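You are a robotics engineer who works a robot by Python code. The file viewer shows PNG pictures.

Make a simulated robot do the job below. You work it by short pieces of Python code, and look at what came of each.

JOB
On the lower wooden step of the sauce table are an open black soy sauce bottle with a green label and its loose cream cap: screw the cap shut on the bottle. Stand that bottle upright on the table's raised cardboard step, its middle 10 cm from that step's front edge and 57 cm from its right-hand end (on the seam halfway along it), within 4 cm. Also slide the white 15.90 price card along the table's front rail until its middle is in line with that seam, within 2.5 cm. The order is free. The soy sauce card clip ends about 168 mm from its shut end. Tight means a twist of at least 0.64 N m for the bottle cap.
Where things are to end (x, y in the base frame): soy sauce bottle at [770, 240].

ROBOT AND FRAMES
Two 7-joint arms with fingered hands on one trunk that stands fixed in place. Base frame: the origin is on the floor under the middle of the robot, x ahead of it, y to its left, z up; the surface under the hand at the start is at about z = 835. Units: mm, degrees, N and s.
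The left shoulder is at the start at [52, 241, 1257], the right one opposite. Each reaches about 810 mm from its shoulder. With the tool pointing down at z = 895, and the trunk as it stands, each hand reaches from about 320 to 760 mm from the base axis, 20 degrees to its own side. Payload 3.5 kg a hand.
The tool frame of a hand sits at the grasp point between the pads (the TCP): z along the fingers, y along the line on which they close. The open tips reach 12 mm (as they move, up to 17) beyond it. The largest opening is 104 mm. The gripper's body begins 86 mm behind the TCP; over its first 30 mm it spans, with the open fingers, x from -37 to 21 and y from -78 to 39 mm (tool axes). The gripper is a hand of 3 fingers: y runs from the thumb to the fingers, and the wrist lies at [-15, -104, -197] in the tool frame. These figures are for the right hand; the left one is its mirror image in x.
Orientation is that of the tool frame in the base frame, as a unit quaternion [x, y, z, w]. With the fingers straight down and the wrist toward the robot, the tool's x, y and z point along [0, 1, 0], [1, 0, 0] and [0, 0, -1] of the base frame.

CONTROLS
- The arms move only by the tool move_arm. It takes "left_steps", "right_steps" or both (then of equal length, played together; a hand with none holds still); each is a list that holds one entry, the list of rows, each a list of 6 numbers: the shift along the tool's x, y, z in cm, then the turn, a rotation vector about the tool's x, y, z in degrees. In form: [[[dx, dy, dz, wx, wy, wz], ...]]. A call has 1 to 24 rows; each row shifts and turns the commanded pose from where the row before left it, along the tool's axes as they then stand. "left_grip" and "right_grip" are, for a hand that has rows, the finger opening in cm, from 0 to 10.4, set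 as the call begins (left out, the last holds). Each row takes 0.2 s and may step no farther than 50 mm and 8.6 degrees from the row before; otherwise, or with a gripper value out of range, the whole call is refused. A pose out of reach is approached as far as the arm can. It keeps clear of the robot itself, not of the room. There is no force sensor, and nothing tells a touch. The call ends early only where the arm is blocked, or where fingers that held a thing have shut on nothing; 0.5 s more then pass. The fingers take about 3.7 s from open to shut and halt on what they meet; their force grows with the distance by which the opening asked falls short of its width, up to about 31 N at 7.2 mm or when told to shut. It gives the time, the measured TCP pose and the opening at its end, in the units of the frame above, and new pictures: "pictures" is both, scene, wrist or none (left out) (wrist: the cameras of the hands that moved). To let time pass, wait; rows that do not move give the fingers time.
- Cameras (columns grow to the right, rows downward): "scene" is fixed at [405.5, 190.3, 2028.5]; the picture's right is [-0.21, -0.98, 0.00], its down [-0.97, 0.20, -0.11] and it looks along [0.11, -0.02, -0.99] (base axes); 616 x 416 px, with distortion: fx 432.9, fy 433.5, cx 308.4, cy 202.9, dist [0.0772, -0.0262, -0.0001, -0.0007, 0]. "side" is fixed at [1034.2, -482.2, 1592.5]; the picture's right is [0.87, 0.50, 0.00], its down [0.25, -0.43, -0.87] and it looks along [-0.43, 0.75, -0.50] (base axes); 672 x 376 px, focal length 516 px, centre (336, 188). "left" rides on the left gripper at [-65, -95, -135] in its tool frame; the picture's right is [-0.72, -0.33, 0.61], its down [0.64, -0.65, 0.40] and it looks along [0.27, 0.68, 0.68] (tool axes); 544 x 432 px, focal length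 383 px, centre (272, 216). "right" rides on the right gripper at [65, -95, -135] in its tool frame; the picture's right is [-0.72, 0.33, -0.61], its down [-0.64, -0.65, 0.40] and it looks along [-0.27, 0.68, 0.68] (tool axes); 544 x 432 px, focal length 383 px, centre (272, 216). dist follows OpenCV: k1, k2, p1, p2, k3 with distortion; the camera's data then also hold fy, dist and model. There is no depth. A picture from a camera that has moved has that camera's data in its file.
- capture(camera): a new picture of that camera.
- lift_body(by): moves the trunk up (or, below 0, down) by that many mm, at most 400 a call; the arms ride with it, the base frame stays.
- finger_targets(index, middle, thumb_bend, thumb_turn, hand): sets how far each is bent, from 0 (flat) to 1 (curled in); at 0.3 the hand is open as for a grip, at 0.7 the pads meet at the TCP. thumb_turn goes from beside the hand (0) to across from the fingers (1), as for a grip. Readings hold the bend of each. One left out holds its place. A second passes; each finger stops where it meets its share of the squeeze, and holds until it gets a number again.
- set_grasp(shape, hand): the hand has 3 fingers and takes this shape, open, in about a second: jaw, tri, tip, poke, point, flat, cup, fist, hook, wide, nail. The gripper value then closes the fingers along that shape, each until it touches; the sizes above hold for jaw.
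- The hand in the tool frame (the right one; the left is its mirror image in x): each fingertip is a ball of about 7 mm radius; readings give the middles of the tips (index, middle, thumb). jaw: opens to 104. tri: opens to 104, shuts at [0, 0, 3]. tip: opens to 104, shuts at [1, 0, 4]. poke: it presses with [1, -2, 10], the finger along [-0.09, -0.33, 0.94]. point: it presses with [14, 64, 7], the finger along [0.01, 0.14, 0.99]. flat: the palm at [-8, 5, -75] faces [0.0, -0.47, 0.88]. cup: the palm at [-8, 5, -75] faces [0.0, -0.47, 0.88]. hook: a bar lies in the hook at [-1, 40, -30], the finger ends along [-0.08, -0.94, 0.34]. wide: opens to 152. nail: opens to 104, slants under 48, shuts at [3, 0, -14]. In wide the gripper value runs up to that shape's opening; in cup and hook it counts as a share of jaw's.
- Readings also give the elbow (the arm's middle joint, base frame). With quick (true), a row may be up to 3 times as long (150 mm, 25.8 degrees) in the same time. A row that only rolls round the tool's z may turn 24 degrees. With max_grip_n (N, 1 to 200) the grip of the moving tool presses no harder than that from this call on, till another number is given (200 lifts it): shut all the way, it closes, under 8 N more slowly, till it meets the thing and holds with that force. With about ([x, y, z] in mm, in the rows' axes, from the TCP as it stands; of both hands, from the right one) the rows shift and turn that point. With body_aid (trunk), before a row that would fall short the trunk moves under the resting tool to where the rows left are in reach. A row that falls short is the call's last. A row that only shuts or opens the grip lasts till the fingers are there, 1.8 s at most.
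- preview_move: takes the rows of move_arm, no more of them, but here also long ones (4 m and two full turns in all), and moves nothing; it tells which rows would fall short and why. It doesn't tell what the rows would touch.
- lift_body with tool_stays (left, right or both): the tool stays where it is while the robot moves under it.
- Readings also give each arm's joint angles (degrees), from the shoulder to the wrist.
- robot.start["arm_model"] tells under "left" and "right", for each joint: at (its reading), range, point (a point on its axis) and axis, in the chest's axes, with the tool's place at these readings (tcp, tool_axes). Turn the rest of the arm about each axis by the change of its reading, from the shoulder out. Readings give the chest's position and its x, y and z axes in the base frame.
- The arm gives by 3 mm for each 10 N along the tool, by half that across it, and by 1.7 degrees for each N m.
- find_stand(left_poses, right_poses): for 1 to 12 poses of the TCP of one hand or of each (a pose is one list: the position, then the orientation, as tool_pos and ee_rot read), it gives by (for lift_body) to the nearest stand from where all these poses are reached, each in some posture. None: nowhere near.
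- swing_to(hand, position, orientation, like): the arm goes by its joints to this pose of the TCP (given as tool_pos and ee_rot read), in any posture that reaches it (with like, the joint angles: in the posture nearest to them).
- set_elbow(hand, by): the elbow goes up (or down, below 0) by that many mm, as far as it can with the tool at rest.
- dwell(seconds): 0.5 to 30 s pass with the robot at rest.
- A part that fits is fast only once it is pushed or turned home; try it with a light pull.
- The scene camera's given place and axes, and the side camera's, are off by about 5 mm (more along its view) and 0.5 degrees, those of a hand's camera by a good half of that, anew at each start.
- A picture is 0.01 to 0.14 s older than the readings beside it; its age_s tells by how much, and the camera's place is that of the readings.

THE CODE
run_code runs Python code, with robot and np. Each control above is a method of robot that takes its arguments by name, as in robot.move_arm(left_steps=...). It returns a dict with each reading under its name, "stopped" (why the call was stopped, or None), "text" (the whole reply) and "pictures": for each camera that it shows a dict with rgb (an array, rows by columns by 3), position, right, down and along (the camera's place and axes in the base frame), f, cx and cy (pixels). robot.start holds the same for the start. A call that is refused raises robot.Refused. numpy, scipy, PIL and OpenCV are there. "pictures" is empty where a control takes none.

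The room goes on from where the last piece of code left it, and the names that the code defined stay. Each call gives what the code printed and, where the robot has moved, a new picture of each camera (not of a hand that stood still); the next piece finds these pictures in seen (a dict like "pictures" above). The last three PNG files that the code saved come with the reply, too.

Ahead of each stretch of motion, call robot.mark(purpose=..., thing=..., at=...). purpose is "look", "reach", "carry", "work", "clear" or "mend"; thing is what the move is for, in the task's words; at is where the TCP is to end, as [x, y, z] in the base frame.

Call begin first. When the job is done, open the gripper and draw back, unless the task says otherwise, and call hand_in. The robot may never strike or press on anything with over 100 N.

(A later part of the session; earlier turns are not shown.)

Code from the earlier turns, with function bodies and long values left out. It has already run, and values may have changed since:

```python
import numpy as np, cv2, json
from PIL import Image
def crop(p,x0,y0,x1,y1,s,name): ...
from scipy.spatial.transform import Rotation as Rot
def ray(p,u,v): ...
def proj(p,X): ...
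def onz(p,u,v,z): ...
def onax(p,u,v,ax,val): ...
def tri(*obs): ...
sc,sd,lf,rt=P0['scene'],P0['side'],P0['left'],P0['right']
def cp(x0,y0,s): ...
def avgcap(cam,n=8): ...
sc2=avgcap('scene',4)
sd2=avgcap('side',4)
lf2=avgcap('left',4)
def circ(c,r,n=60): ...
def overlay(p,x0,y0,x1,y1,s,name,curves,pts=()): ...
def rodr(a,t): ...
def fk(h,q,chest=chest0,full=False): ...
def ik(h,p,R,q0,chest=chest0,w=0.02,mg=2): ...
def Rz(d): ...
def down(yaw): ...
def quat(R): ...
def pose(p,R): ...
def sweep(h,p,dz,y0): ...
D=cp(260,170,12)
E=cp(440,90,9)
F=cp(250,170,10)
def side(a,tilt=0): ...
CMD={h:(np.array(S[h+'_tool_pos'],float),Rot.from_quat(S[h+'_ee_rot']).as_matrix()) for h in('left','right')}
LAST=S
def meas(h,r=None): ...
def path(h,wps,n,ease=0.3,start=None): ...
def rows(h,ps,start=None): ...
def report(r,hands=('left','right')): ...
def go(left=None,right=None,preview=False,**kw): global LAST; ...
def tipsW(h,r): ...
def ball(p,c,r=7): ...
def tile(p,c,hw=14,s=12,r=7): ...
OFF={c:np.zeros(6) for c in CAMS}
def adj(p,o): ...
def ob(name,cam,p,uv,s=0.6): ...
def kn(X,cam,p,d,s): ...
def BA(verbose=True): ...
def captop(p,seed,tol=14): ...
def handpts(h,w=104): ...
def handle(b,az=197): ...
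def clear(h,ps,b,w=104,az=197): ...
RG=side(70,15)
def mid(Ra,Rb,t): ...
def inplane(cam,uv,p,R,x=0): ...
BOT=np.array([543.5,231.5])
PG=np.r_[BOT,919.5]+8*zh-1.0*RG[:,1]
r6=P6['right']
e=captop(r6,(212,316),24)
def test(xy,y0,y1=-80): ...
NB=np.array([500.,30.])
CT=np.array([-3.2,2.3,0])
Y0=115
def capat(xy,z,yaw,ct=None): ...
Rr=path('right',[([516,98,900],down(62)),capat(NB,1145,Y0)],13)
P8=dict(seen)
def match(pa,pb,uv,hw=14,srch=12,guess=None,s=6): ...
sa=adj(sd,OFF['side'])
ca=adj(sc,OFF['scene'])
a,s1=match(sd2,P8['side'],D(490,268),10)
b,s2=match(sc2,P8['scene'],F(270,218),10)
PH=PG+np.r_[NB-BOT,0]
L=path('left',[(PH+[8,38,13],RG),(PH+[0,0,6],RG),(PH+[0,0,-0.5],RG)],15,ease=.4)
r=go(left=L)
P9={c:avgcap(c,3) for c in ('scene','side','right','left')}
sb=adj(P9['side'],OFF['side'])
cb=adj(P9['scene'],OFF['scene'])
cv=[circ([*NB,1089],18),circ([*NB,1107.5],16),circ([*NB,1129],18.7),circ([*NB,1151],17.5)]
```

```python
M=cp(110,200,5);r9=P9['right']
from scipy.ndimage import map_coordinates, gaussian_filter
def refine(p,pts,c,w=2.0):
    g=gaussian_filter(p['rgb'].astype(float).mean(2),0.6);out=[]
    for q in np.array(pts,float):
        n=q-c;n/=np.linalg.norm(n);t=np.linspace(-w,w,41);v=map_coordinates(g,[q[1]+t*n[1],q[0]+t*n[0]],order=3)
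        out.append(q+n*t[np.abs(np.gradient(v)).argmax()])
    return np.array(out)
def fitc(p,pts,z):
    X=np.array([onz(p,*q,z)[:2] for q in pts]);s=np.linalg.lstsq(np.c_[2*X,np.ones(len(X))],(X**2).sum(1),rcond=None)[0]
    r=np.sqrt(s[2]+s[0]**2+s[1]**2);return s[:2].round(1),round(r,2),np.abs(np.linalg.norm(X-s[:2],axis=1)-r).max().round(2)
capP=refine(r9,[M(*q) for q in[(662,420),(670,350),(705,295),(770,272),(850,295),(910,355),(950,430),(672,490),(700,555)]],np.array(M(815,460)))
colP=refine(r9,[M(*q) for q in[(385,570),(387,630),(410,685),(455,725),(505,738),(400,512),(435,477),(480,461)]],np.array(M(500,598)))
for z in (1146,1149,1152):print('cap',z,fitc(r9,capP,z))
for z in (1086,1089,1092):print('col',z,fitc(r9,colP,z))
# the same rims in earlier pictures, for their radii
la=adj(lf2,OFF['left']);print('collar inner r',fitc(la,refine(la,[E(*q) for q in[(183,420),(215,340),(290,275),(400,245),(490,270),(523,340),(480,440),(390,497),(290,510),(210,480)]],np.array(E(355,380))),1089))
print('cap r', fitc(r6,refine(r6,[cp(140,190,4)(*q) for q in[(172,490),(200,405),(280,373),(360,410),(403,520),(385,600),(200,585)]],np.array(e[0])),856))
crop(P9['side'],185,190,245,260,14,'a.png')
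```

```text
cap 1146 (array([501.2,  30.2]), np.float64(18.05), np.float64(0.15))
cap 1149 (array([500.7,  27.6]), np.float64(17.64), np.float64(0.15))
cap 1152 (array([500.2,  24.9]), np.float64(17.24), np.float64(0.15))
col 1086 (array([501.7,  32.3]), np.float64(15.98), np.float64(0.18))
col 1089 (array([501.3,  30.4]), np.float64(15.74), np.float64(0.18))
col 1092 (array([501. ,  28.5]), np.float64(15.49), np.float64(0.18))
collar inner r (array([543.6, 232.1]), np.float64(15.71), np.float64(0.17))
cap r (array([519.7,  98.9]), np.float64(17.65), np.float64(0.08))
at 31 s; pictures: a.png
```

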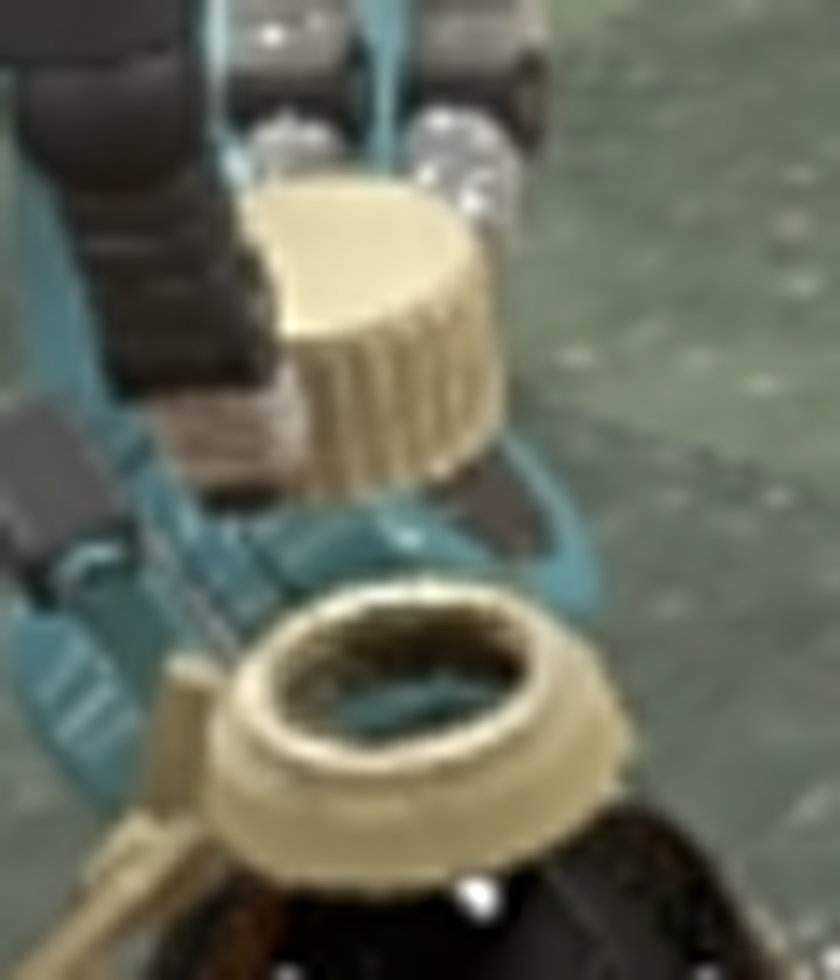

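```python
N=cp(185,190,14)
cs=refine(sb,[N(*q) for q in[(250,195),(330,175),(410,185),(465,225),(450,280),(380,315),(290,335)]],np.array(N(315,258)),1.2)
ks=refine(sb,[N(*q) for q in[(275,700),(310,645),(390,608),(480,608),(530,650),(490,708),(410,742),(320,742)]],np.array(N(402,672)),1.2)
print(fitc(sb,cs,1149),onz(sb,*N(305,258),1149),fitc(sb,ks,1089),onz(sb,*N(402,672),1089))
print(tri((sb,*N(305,258)),(r9,*proj(r9,[500.7,27.6,1149])[0])),tri((sb,*N(402,672)),(r9,*proj(r9,[501.3,30.4,1089])[0])))
overlay(sb,185,190,245,260,14,'a.png',[circ([500.7,27.6,1149],17.65),circ([500.7,27.6,1127],18.7),circ([501.3,30.4,1089],15.7)])
overlay(r9,160,230,320,380,6,'b.png',[circ([500.7,27.6,1149],17.65),circ([500.7,27.6,1127],18.7),circ([501.3,30.4,1089],15.7),circ([501.3,30.4,1107.5],16)])
p,R=meas('right');print(p,R.T@(np.array([500.7,27.6,1149])-p),LAST['right_fingertips'],R.T@(r9['position']-p))
```

```text
(array([498.3,  30.4]), np.float64(17.51), np.float64(1.28)) [ 497.458   29.037 1149.   ] (array([499.2,  32.6]), np.float64(14.87), np.float64(0.55)) [ 499.298   32.76  1089.   ]
(array([ 500.4,   26. , 1151.3]), [0.3, 0.3]) (array([ 501.3,   30.1, 1090.7]), [0.7, 0.7])
[ 498.6   25.5 1143.9] [-2.774  1.011 -5.11 ] [[5.7, 22.6, 3.8], [-10.7, 23.2, 4.0], [1.0, -22.0, 3.1]] [  65.879  -94.686 -135.626]
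at 31 s; pictures: a.png, b.png
```

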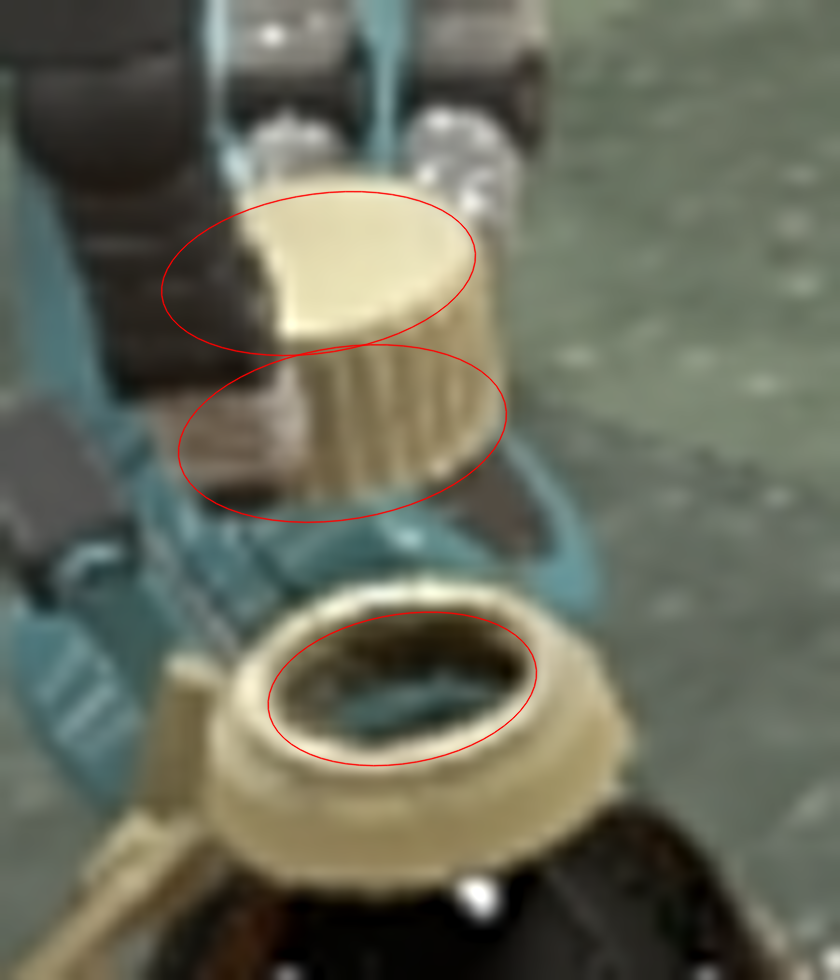

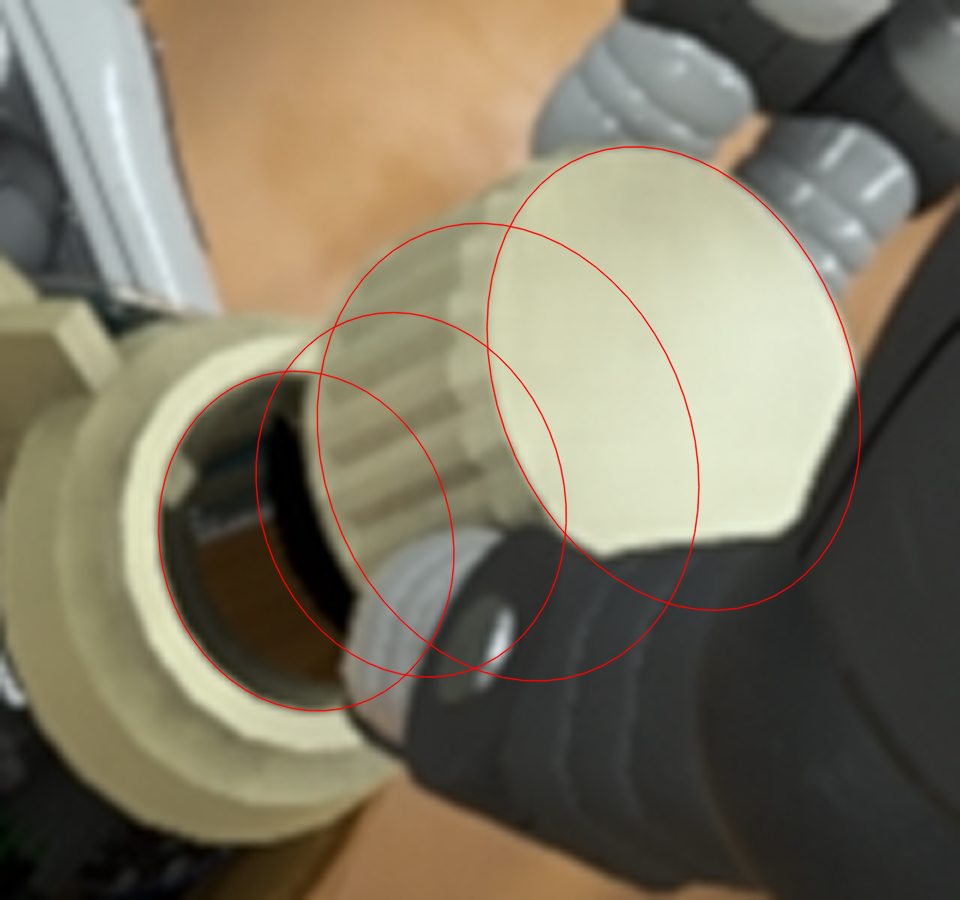

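```python
CT=np.array([-2.7,1.0,0]);AX=np.array([501.0,31.5])
robot.mark(purpose="carry",thing="cream cap",at=capat(AX,1110,Y0)[0].round(0).tolist())
r=go(right=path('right',[capat(AX,1134,Y0),capat(AX,1116,Y0)],6))
def look(name='a.png',n=2):
    Q={c:avgcap(c,n) for c in ('side','right')}
    a=cv2.resize(np.ascontiguousarray(Q['side']['rgb'][195:275,175:255]),None,fx=9,fy=9,interpolation=cv2.INTER_CUBIC)
    b=cv2.resize(np.ascontiguousarray(Q['right']['rgb'][220:364,160:320]),None,fx=5,fy=5,interpolation=cv2.INTER_CUBIC)
    Image.fromarray(np.hstack([a,b])).save(name);return Q
Q1=look()
```

```text
t 33.4 stopped None
right [ 499.5   29.  1115.4] dp [ 0.5 -0.5 -0.6] drot [-0.05  0.22  0.18] w 29.3 q [87.8, 3.6, -60.3, 55.9, 100.7, -93.4, -61.7] elbow [354.5, -234.9, 1230.1] tips [[5.7, 22.6, 3.8], [-10.7, 23.2, 4.0], [-1.6, -22.0, 2.8]]
at 33 s; pictures: scene, right, side, a.png
```

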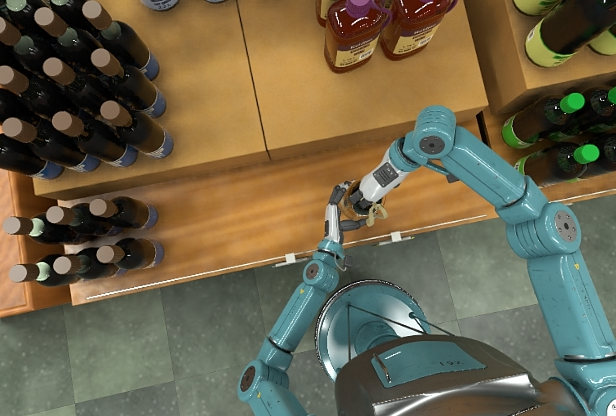

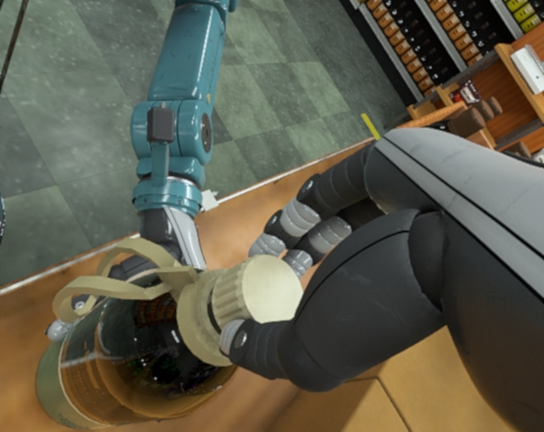

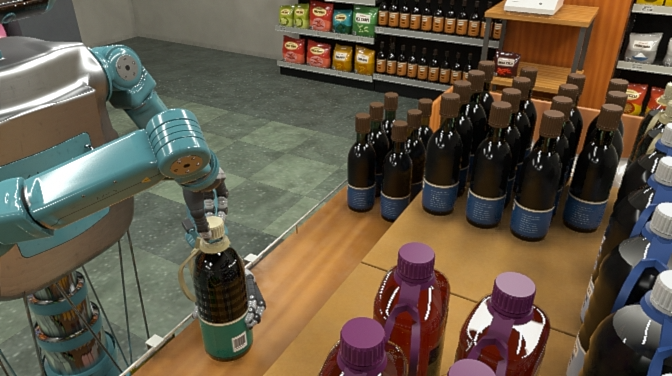

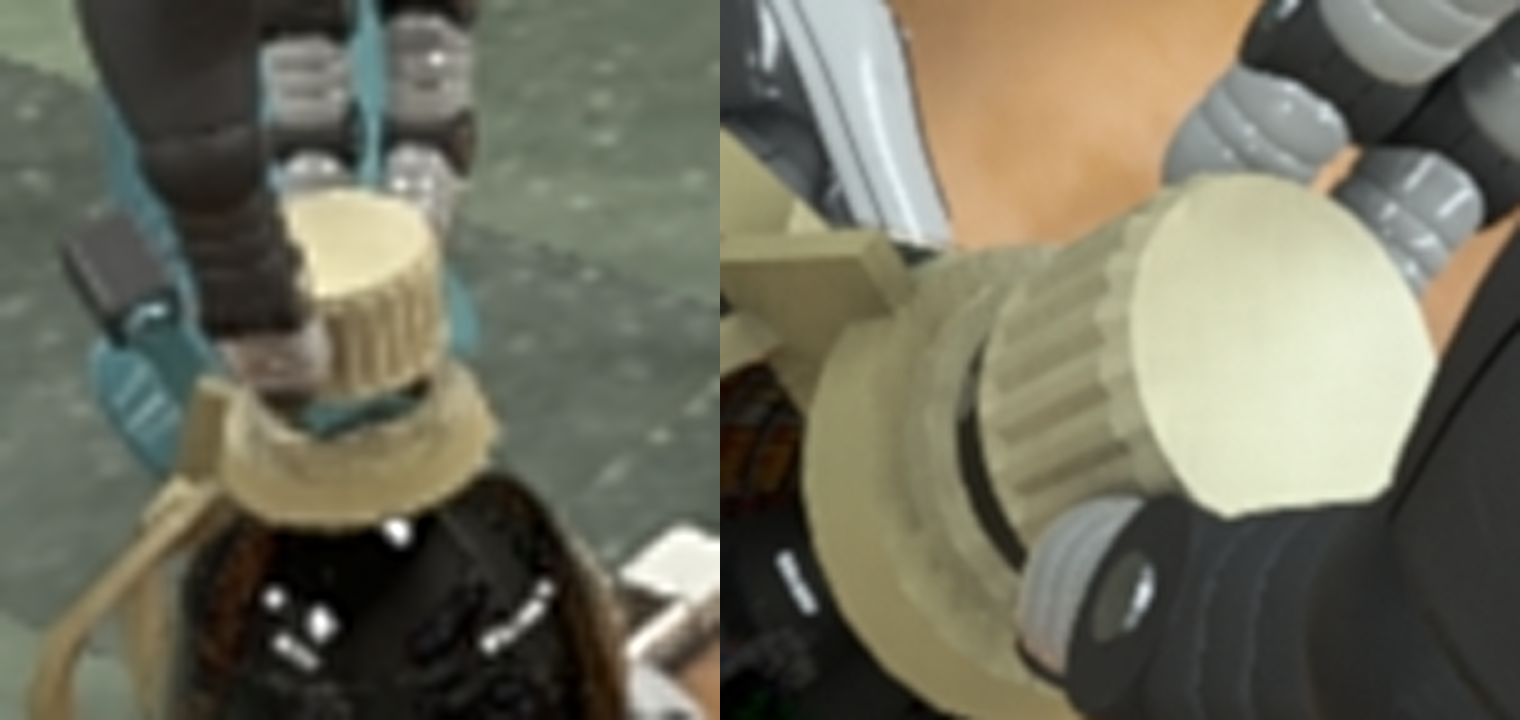

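```python
robot.mark(purpose="work",thing="cream cap",at=capat(AX,1108.5,Y0)[0].round(0).tolist())
r=go(right=path('right',[capat(AX,1108.5,Y0)],3))
report(r,['left'])
Q2=look()
def shifts(Qa,Qb):
    print('side cap',match(Qa['side'],Qb['side'],(217,227),7,6),'side collar',match(Qa['side'],Qb['side'],(216,254),8,4),'hand cam cap',match(Qa['right'],Qb['right'],(245,280),20,6))
shifts(Q1,Q2)
```

```text
t 34.4 stopped None
right [ 497.5   29.1 1110.1] dp [-1.5 -0.4  1.6] drot [0.09 0.14 0.18] w 29.3 q [87.1, 3.8, -60.3, 56.5, 100.4, -92.9, -61.8] elbow [353.5, -236.7, 1228.0] tips [[5.7, 22.6, 3.8], [-10.7, 23.2, 4.0], [-1.6, -22.0, 2.8]]
t 34.4 stopped None
left [502.4  23.9 921.8] dp [0.6 1.8 2.8] drot [-0.13  0.07  0.05] w 83.2 q [15.7, 25.2, -43.2, 99.5, -16.7, -16.0, 124.4] elbow [123.9, 351.4, 984.3] tips [[-4.7, 50.6, 3.9], [11.9, 49.8, 4.6], [1.0, -48.0, 3.3]]
side cap (array([217.   , 229.167]), 0.99) side collar (array([216., 254.]), 1.0) hand cam cap (array([245.   , 280.167]), 0.99)
at 34 s; pictures: scene, right, side, a.png
```

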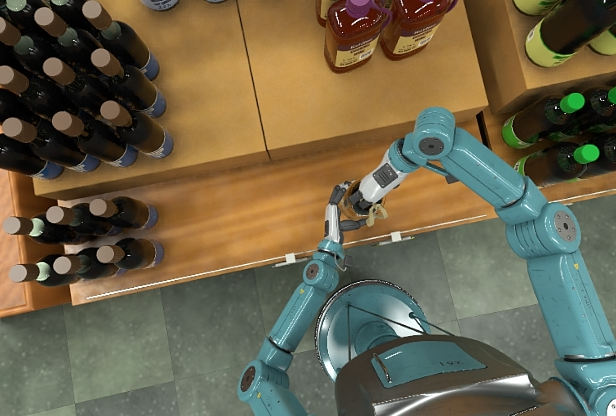

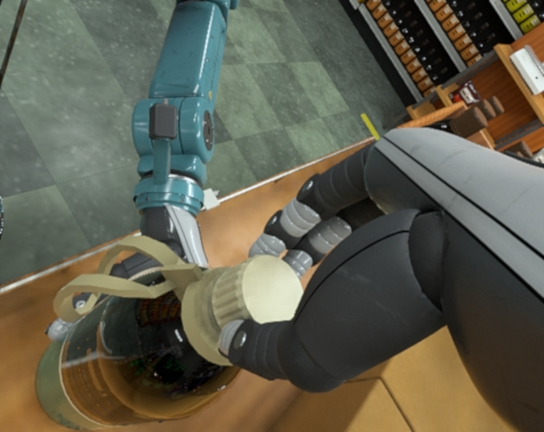

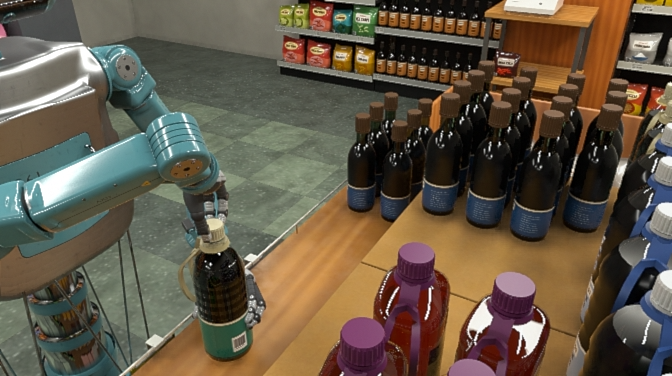

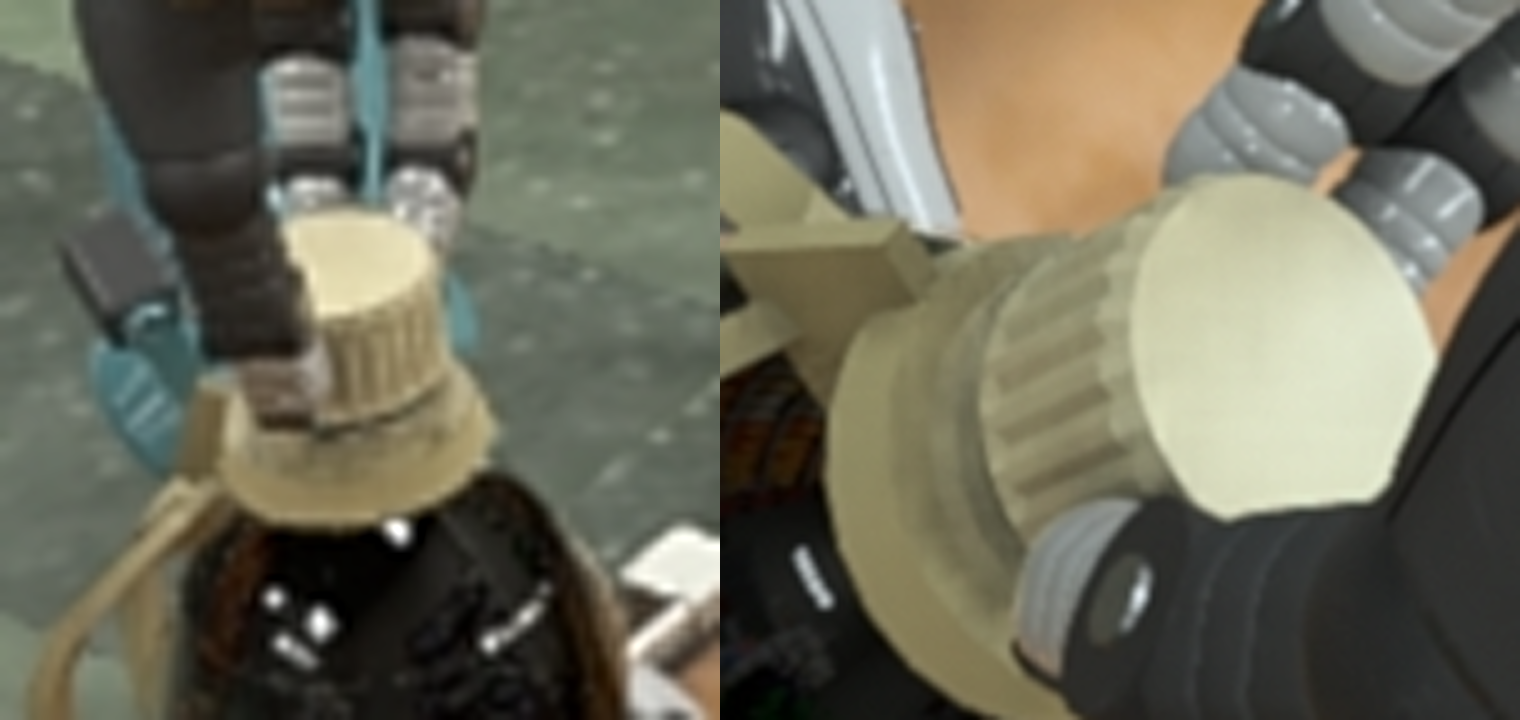

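```python
def stroke(y0,y1,z0,z1,n): return [capat(AX,z,y) for y,z in zip(np.linspace(y0,y1,n+1)[1:],np.linspace(z0,z1,n+1)[1:])]
Rr=stroke(115,-75,1108.5,1107.2,24)
pv=go(right=Rr,preview=True)
if 'every row' in pv['text']:
    robot.mark(purpose="work",thing="cream cap",at=Rr[-1][0].round(0).tolist())
    r=go(right=Rr,right_grip=1.8);report(r,['left']);print(r['chest position'])
    Q3=look();shifts(Q2,Q3)
```

```text
right max step 0.04 7.92
every row is in reach
right fingertips at the last pose, as now bent (base frame): [[515.0, 12.0, 1102.0], [499.0, 7.0, 1102.0], [497.0, 53.0, 1103.0]]
t 39.6 stopped None
right [ 502.8   31.5 1109.5] dp [-0.5 -1.7  2.3] drot [ 0.11  0.01 -0.18] w 26.3 q [106.8, -19.3, -99.9, 47.8, 82.6, -115.4, 135.7] elbow [324.0, -116.0, 1311.0] tips [[6.1, 21.1, 2.7], [-9.9, 22.5, 4.6], [0.3, -22.3, 3.3]]
t 39.6 stopped None
left [502.   23.7 921.7] dp [0.2 1.6 2.7] drot [0.03 0.15 0.12] w 83.2 q [15.8, 25.2, -43.3, 99.1, -16.8, -15.7, 124.3] elbow [125.9, 350.8, 984.1] tips [[-4.7, 50.6, 3.9], [11.9, 49.8, 4.6], [-0.2, -47.8, 2.7]]
[31.6, 0.1, 1261.1]
side cap (array([218.5, 228. ]), 0.84) side collar (array([215.833, 253.833]), 0.98) hand cam cap (array([239.   , 280.167]), 0.75)
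at 40 s; pictures: scene, right, side, a.png
```

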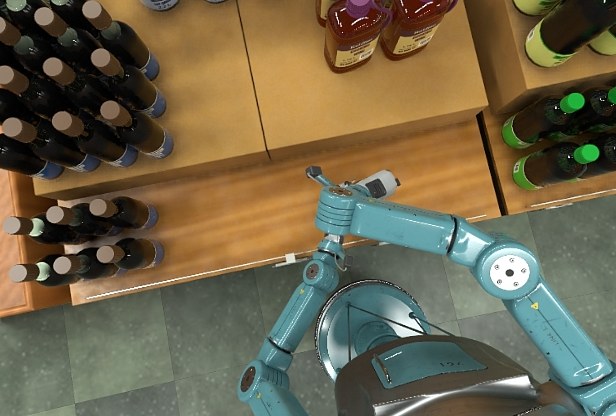

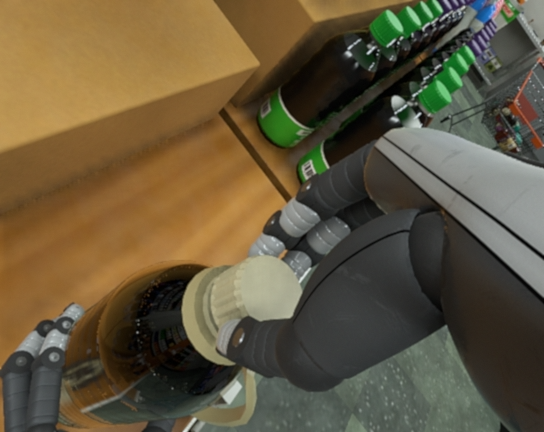

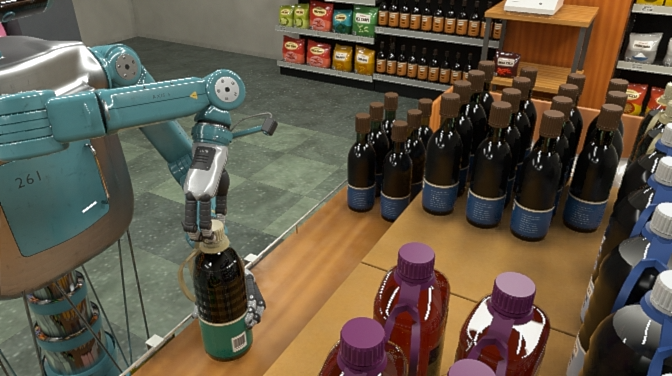

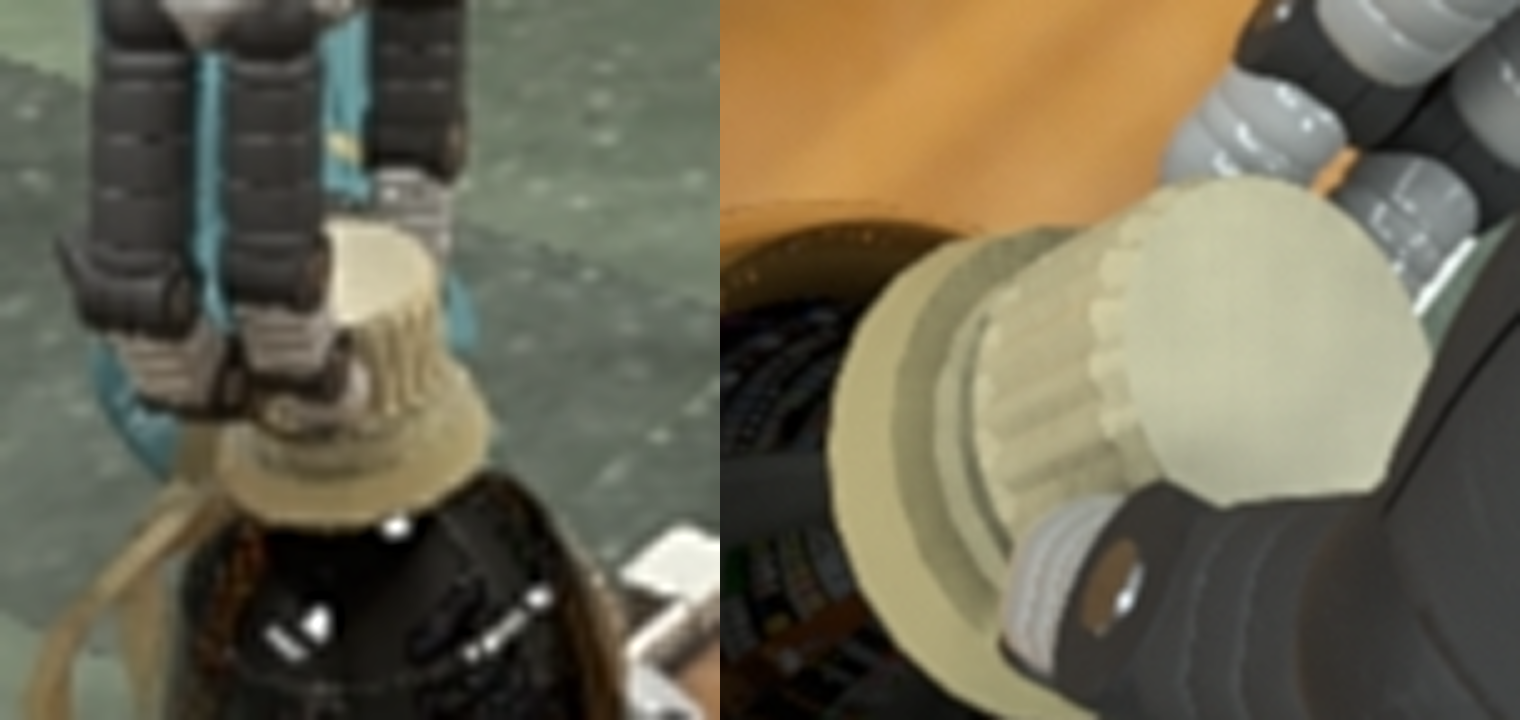

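```python
def roll(y0,y1,n,pre=0,**kw):
    global LAST
    t=(np.arange(n)+.5)/n;v=np.minimum(1,np.minimum(t,1-t)/.2+.25);v=v/v.sum()*(y0-y1)
    r=robot.move_arm(right_steps=[[[0]*6]*pre+[[0,0,0,0,0,float(a)] for a in v]],about=CT.tolist(),**kw);LAST=r
    CMD['right']=capat(AX,CMD['right'][0][2],y1);report(r)
    if r['stopped']:print(r['text'])
    return r
robot.mark(purpose="work",thing="cream cap",at=capat(AX,1107,115)[0].round(0).tolist())
r=roll(-75,115,13,pre=4,right_grip=4.8)
Q4=look('a.png');shifts(Q2,Q4)
if not r['stopped'] and abs(np.degrees(Rot.from_matrix(meas('right')[1]@CMD['right'][1].T).magnitude()))<2:
    r=go(right=[CMD['right']],right_grip=1.5)
    Q5=look('b.png');shifts(Q2,Q5)
```

```text
t 44.8 stopped None
left [502.2  23.7 921.6] dp [0.4 1.6 2.6] drot [0.12 0.28 0.13] w 82.3 q [15.9, 25.4, -43.4, 99.7, -16.5, -16.4, 124.4] elbow [125.3, 349.9, 983.6] tips [[-4.7, 50.6, 3.9], [11.9, 49.8, 4.6], [0.9, -47.7, 2.8]]
right [ 498.7   27.6 1106.5] dp [-0.3 -1.9 -0.7] drot [0.09 0.14 0.07] w 48.4 q [94.2, 6.7, -77.1, 56.2, 115.8, -84.3, -65.1] elbow [354.8, -247.4, 1257.6] tips [[6.3, 31.6, 4.0], [-11.1, 30.9, 3.6], [0.0, -31.8, 2.5]]
side cap (array([216.833, 228.167]), 0.97) side collar (array([215.833, 253.833]), 0.98) hand cam cap (array([247.333, 275.333]), 0.98)
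t 46.1 stopped None
right [ 498.4   28.1 1106.2] dp [-0.6 -1.4 -1. ] drot [ 0.09  0.14 -0.04] w 26.9 q [94.2, 6.8, -77.1, 56.3, 115.8, -84.2, -65.0] elbow [354.8, -247.4, 1257.6] tips [[7.3, 21.8, 3.9], [-12.4, 21.6, 4.3], [1.8, -22.2, 2.3]]
side cap (array([217.   , 228.333]), 0.97) side collar (array([215.333, 254.167]), 0.98) hand cam cap (array([246.167, 277.333]), 0.97)
at 46 s; pictures: scene, right, side, a.png, b.png
```

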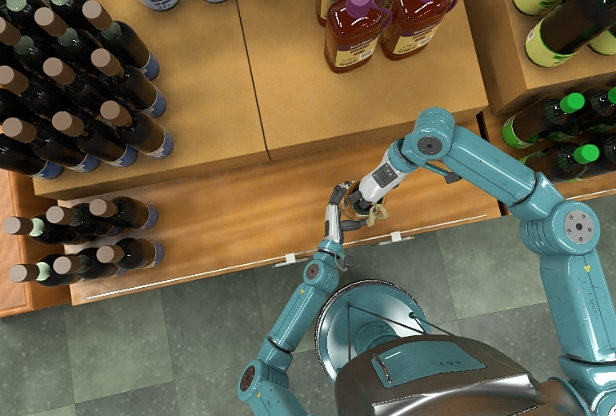

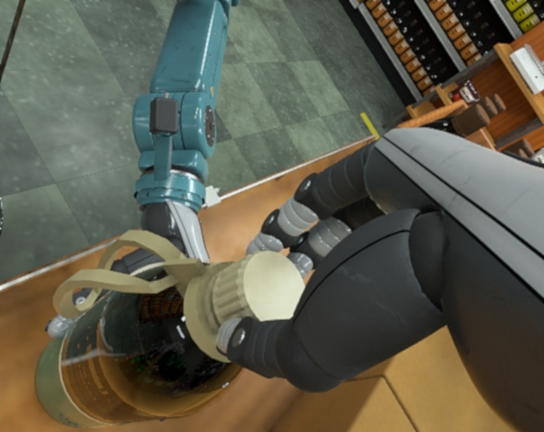

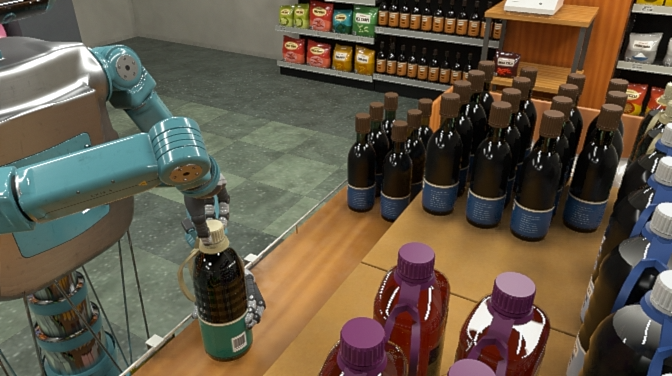

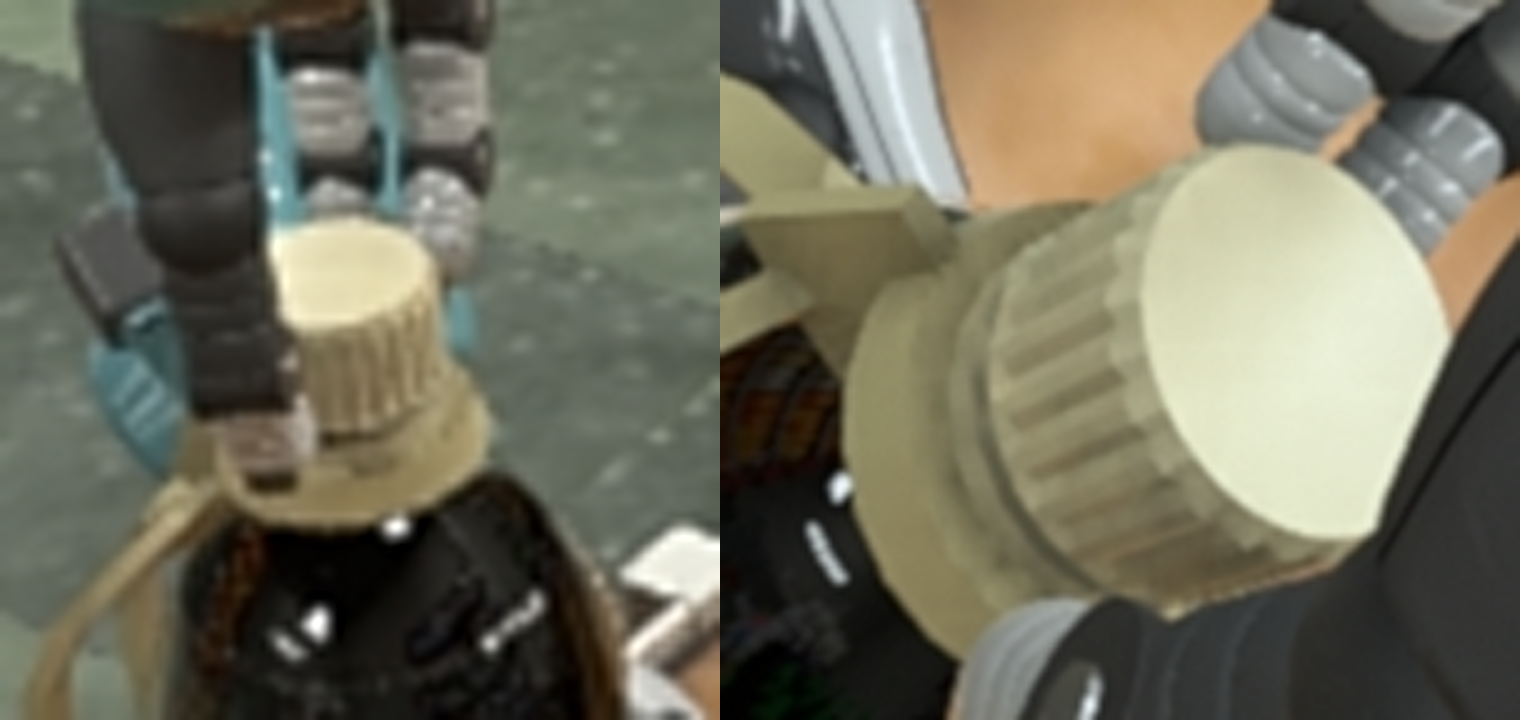

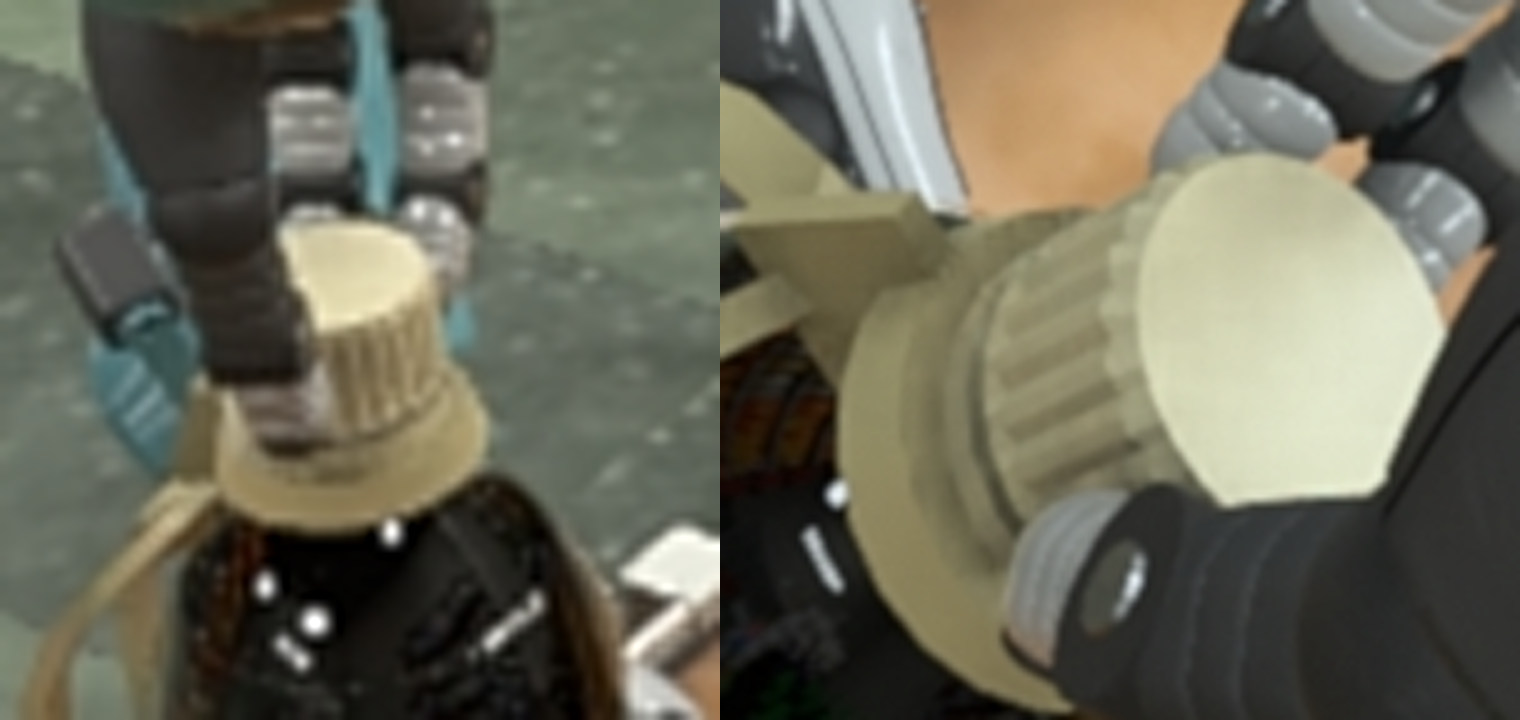

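```python
def state(r):
    o={}
    for h in('left','right'):
        o[h]=np.degrees(Rot.from_matrix(meas(h,r)[1]@CMD[h][1].T).as_rotvec())[2]
    s=robot.capture(camera='side')['pictures']['side']
    b=match(Q5['side'],s,(239,342),8,12)[0]-[239,342]
    print('   lag right %.2f left %.2f barcode shift px'%(o['right'],o['left']),b,'left tips',r['left_fingertips'],r['left_gripper_width'])
    return o['right'],b
robot.mark(purpose="work",thing="cream cap",at=capat(AX,1105,0)[0].round(0).tolist())
YAW=115;Z=1107.2
for d,n in[(85,10),(34,4),(34,4),(34,4)]:
    r=go(right=stroke(YAW,YAW-d,Z,Z-d/110,n));YAW-=d;Z-=d/110
    lag,b=state(r)
    if r['stopped'] or lag>0.45 or abs(b[0])>1: break
print(YAW);Q6=look()
```

```text
t 48.6 stopped None
right [ 498.8   31.9 1104.1] dp [ 0.  -1.4 -2.3] drot [ 0.21  0.14 -0.  ] w 25.0 q [107.1, 17.5, -96.1, 98.9, 69.8, -63.7, 58.9] elbow [342.0, -305.3, 1318.6] tips [[7.8, 21.8, 3.9], [-12.2, 21.2, 3.4], [-0.1, -21.4, 3.1]]
   lag right -0.00 left -0.09 barcode shift px [0. 0.] left tips [[-4.7, 50.6, 3.9], [11.9, 49.8, 4.6], [0.9, -47.7, 2.8]] 82.3
t 49.9 stopped None
right [ 501.3   31.7 1103.2] dp [ 1.1 -2.6 -2.9] drot [0.09 0.24 0.19] w 25.4 q [109.4, 7.2, -98.2, 94.5, 66.7, -83.7, 93.8] elbow [346.7, -250.7, 1329.9] tips [[7.8, 21.8, 3.9], [-9.7, 20.9, 3.5], [0.8, -23.5, 2.6]]
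   lag right 0.19 left 0.12 barcode shift px [0. 0.] left tips [[-5.1, 51.0, 3.5], [11.9, 49.8, 4.6], [-0.1, -46.8, 2.8]] 81.8
t 51.2 stopped None
right [ 501.7   31.6 1103.1] dp [-0.2 -2.6 -2.7] drot [0.31 0.15 0.46] w 25.0 q [107.3, -4.6, -96.1, 78.6, 70.9, -103.3, 117.0] elbow [343.2, -188.5, 1316.4] tips [[5.4, 20.5, 4.4], [-10.1, 22.1, 3.9], [-2.0, -22.7, 3.2]]
   lag right 0.46 left -0.18 barcode shift px [0. 0.] left tips [[-5.1, 51.0, 3.5], [11.9, 49.8, 4.6], [1.1, -47.8, 2.6]] 81.8
-38
at 51 s; pictures: scene, right, side, a.png
```

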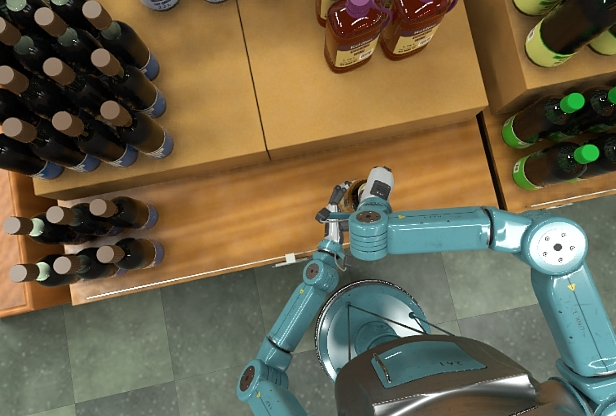

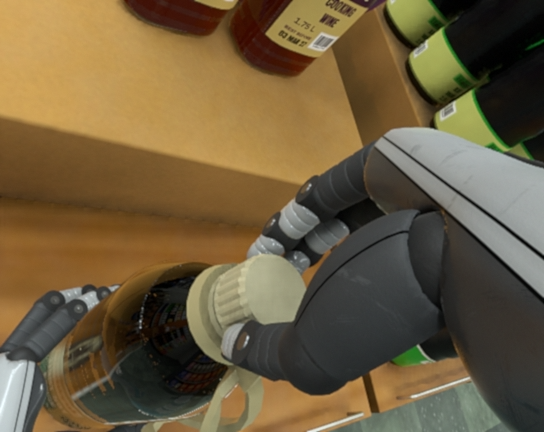

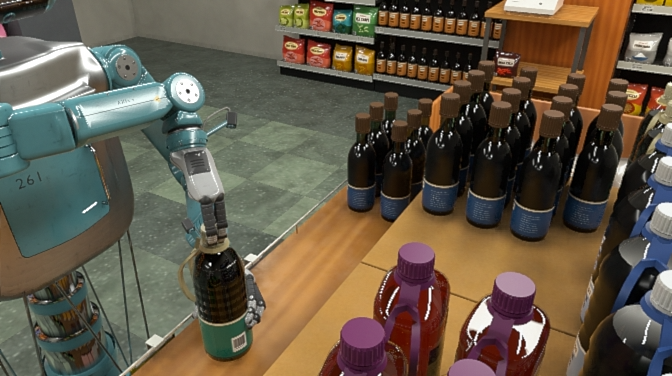

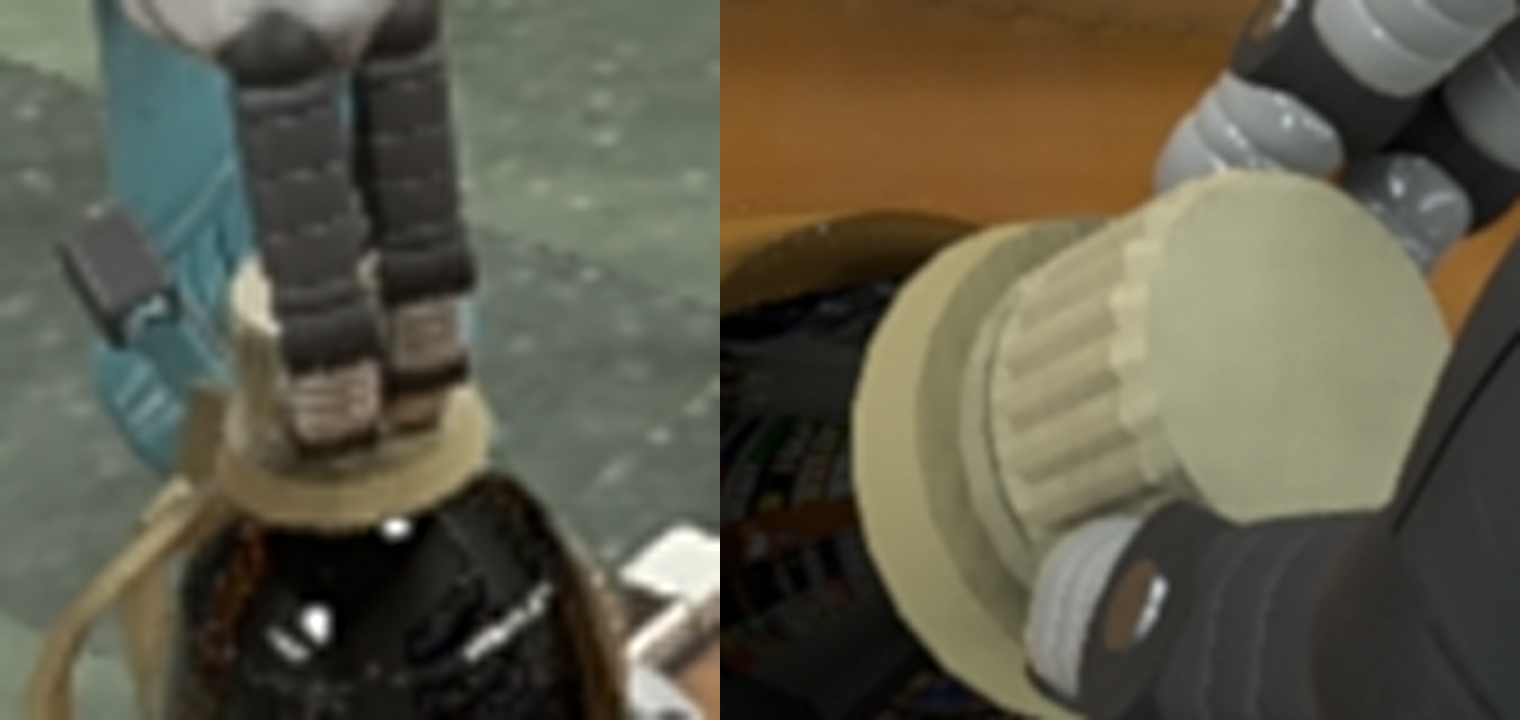

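```python
r=go(right=stroke(YAW,YAW-18,Z,Z-1.5,3));YAW-=18;Z-=1.5
lag,b=state(r);Q7=look()
```

```text
t 52.3 stopped None
right [ 502.8   32.3 1103.3] dp [ 0.1 -1.5 -1. ] drot [0.22 0.07 0.8 ] w 24.0 q [105.6, -10.9, -95.4, 66.3, 73.6, -111.2, 126.8] elbow [340.2, -155.6, 1307.2] tips [[5.4, 18.3, 4.0], [-10.1, 22.1, 3.9], [-7.3, -23.6, 2.2]]
   lag right 0.80 left -0.88 barcode shift px [-0.5    0.167] left tips [[-5.1, 51.0, 3.5], [11.9, 49.8, 4.6], [1.1, -47.8, 2.6]] 81.7
at 52 s; pictures: scene, right, side, a.png
```

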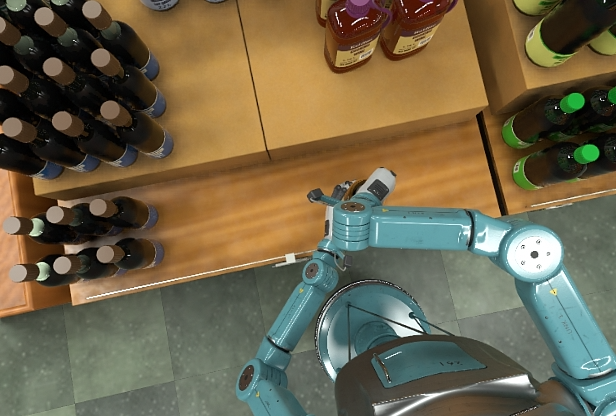

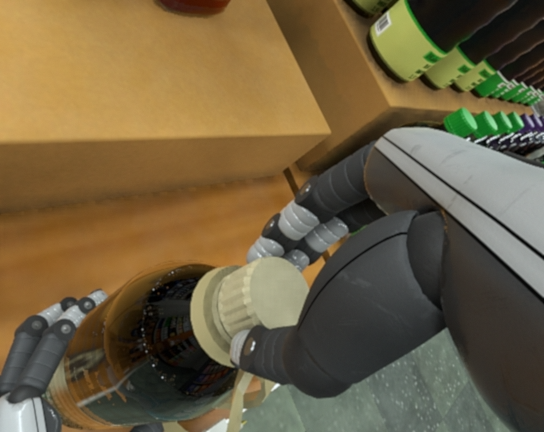

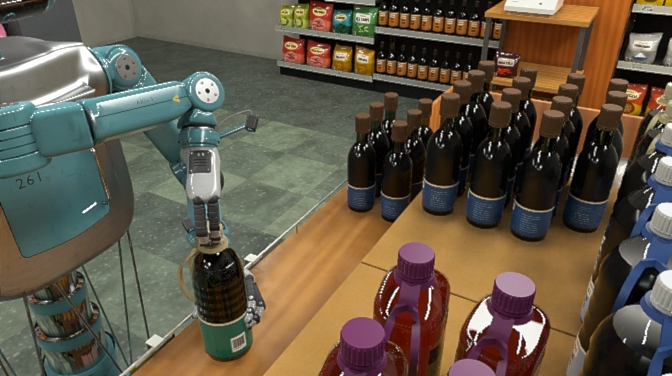

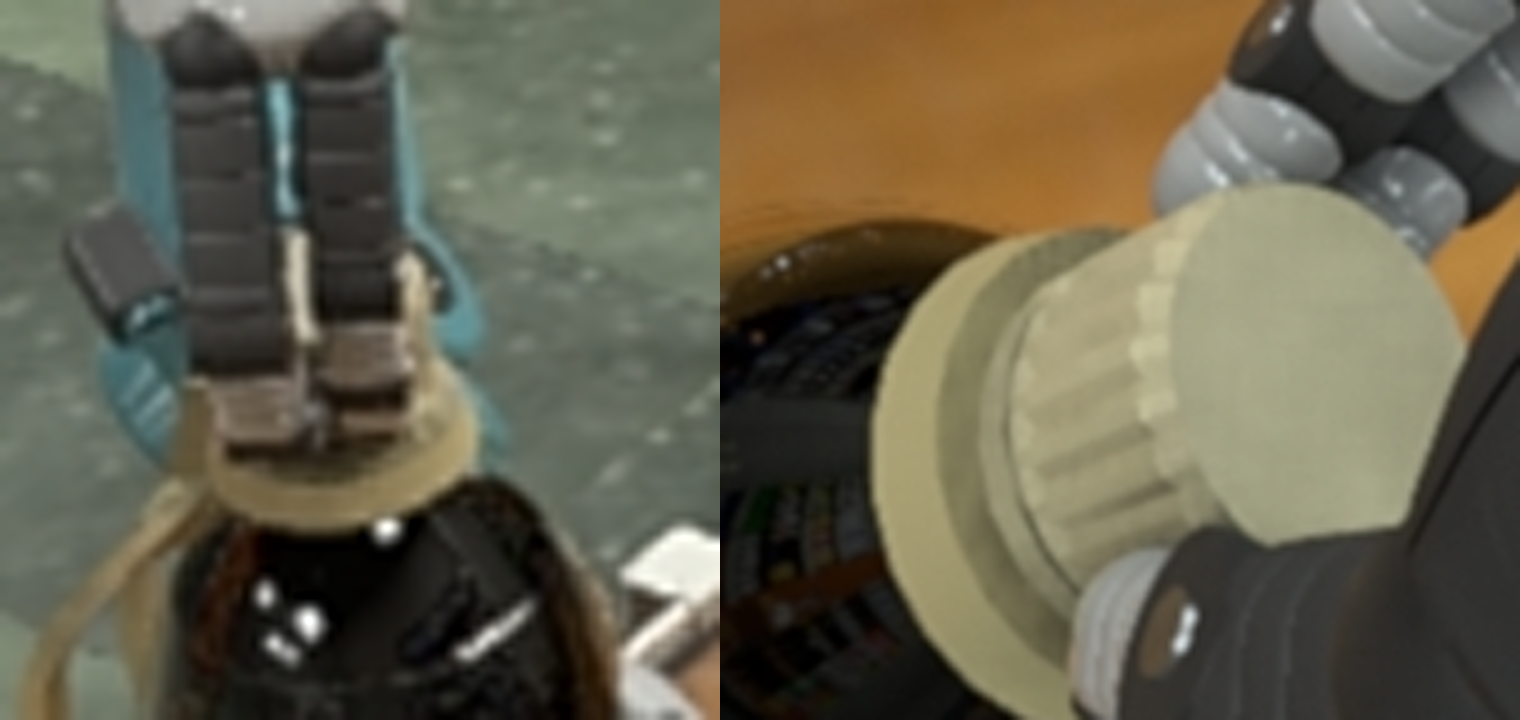

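```python
r=go(right=stroke(YAW,YAW-12,Z,Z-.2,3));YAW-=12;Z-=.2
lag,b=state(r);report(r,['left']);Q8=look()
def camyaw(p,ref,Rref):
    Ma=np.stack([p['right'],p['down'],p['along']],1);Mb=np.stack([ref['right'],ref['down'],ref['along']],1)
    return Ma@Mb.T@Rref
for Q,y in[(Q3,-75),(Q5,115),(Q6,-38),(Q7,-56),(Q8,-68)]:
    print(y,np.degrees(Rot.from_matrix(camyaw(Q['right'],Q4['right'],down(115))@down(y).T).as_rotvec()).round(2))
```

```text
t 53.3 stopped None
right [ 503.4   30.7 1103.7] dp [ 0.3 -2.7 -0.4] drot [ 0.13 -0.09  1.43] w 23.9 q [104.4, -15.2, -94.8, 56.7, 74.9, -115.4, 132.1] elbow [330.9, -136.4, 1302.2] tips [[5.4, 18.3, 4.0], [-11.1, 22.2, 3.3], [-7.3, -23.6, 2.2]]
   lag right 1.43 left -1.42 barcode shift px [-1.333  0.667] left tips [[-6.1, 51.0, 4.5], [11.0, 49.8, 3.8], [1.1, -47.8, 2.6]] 81.8
t 53.3 stopped None
left [500.6  22.7 920.4] dp [-1.2  0.6  1.4] drot [-0.01  0.11 -1.42] w 81.8 q [17.1, 26.4, -44.6, 99.2, -15.2, -15.1, 124.4] elbow [129.7, 358.4, 987.9] tips [[-6.1, 51.0, 4.5], [11.0, 49.8, 3.8], [1.1, -47.8, 2.6]]
-75 [ 0.37 -0.07 -0.22]
115 [ 0.03  0.05 -0.06]
-38 [0.51 0.25 0.42]
-56 [0.33 0.03 0.63]
-68 [ 0.27 -0.11  1.43]
at 53 s; pictures: scene, right, side, a.png
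```

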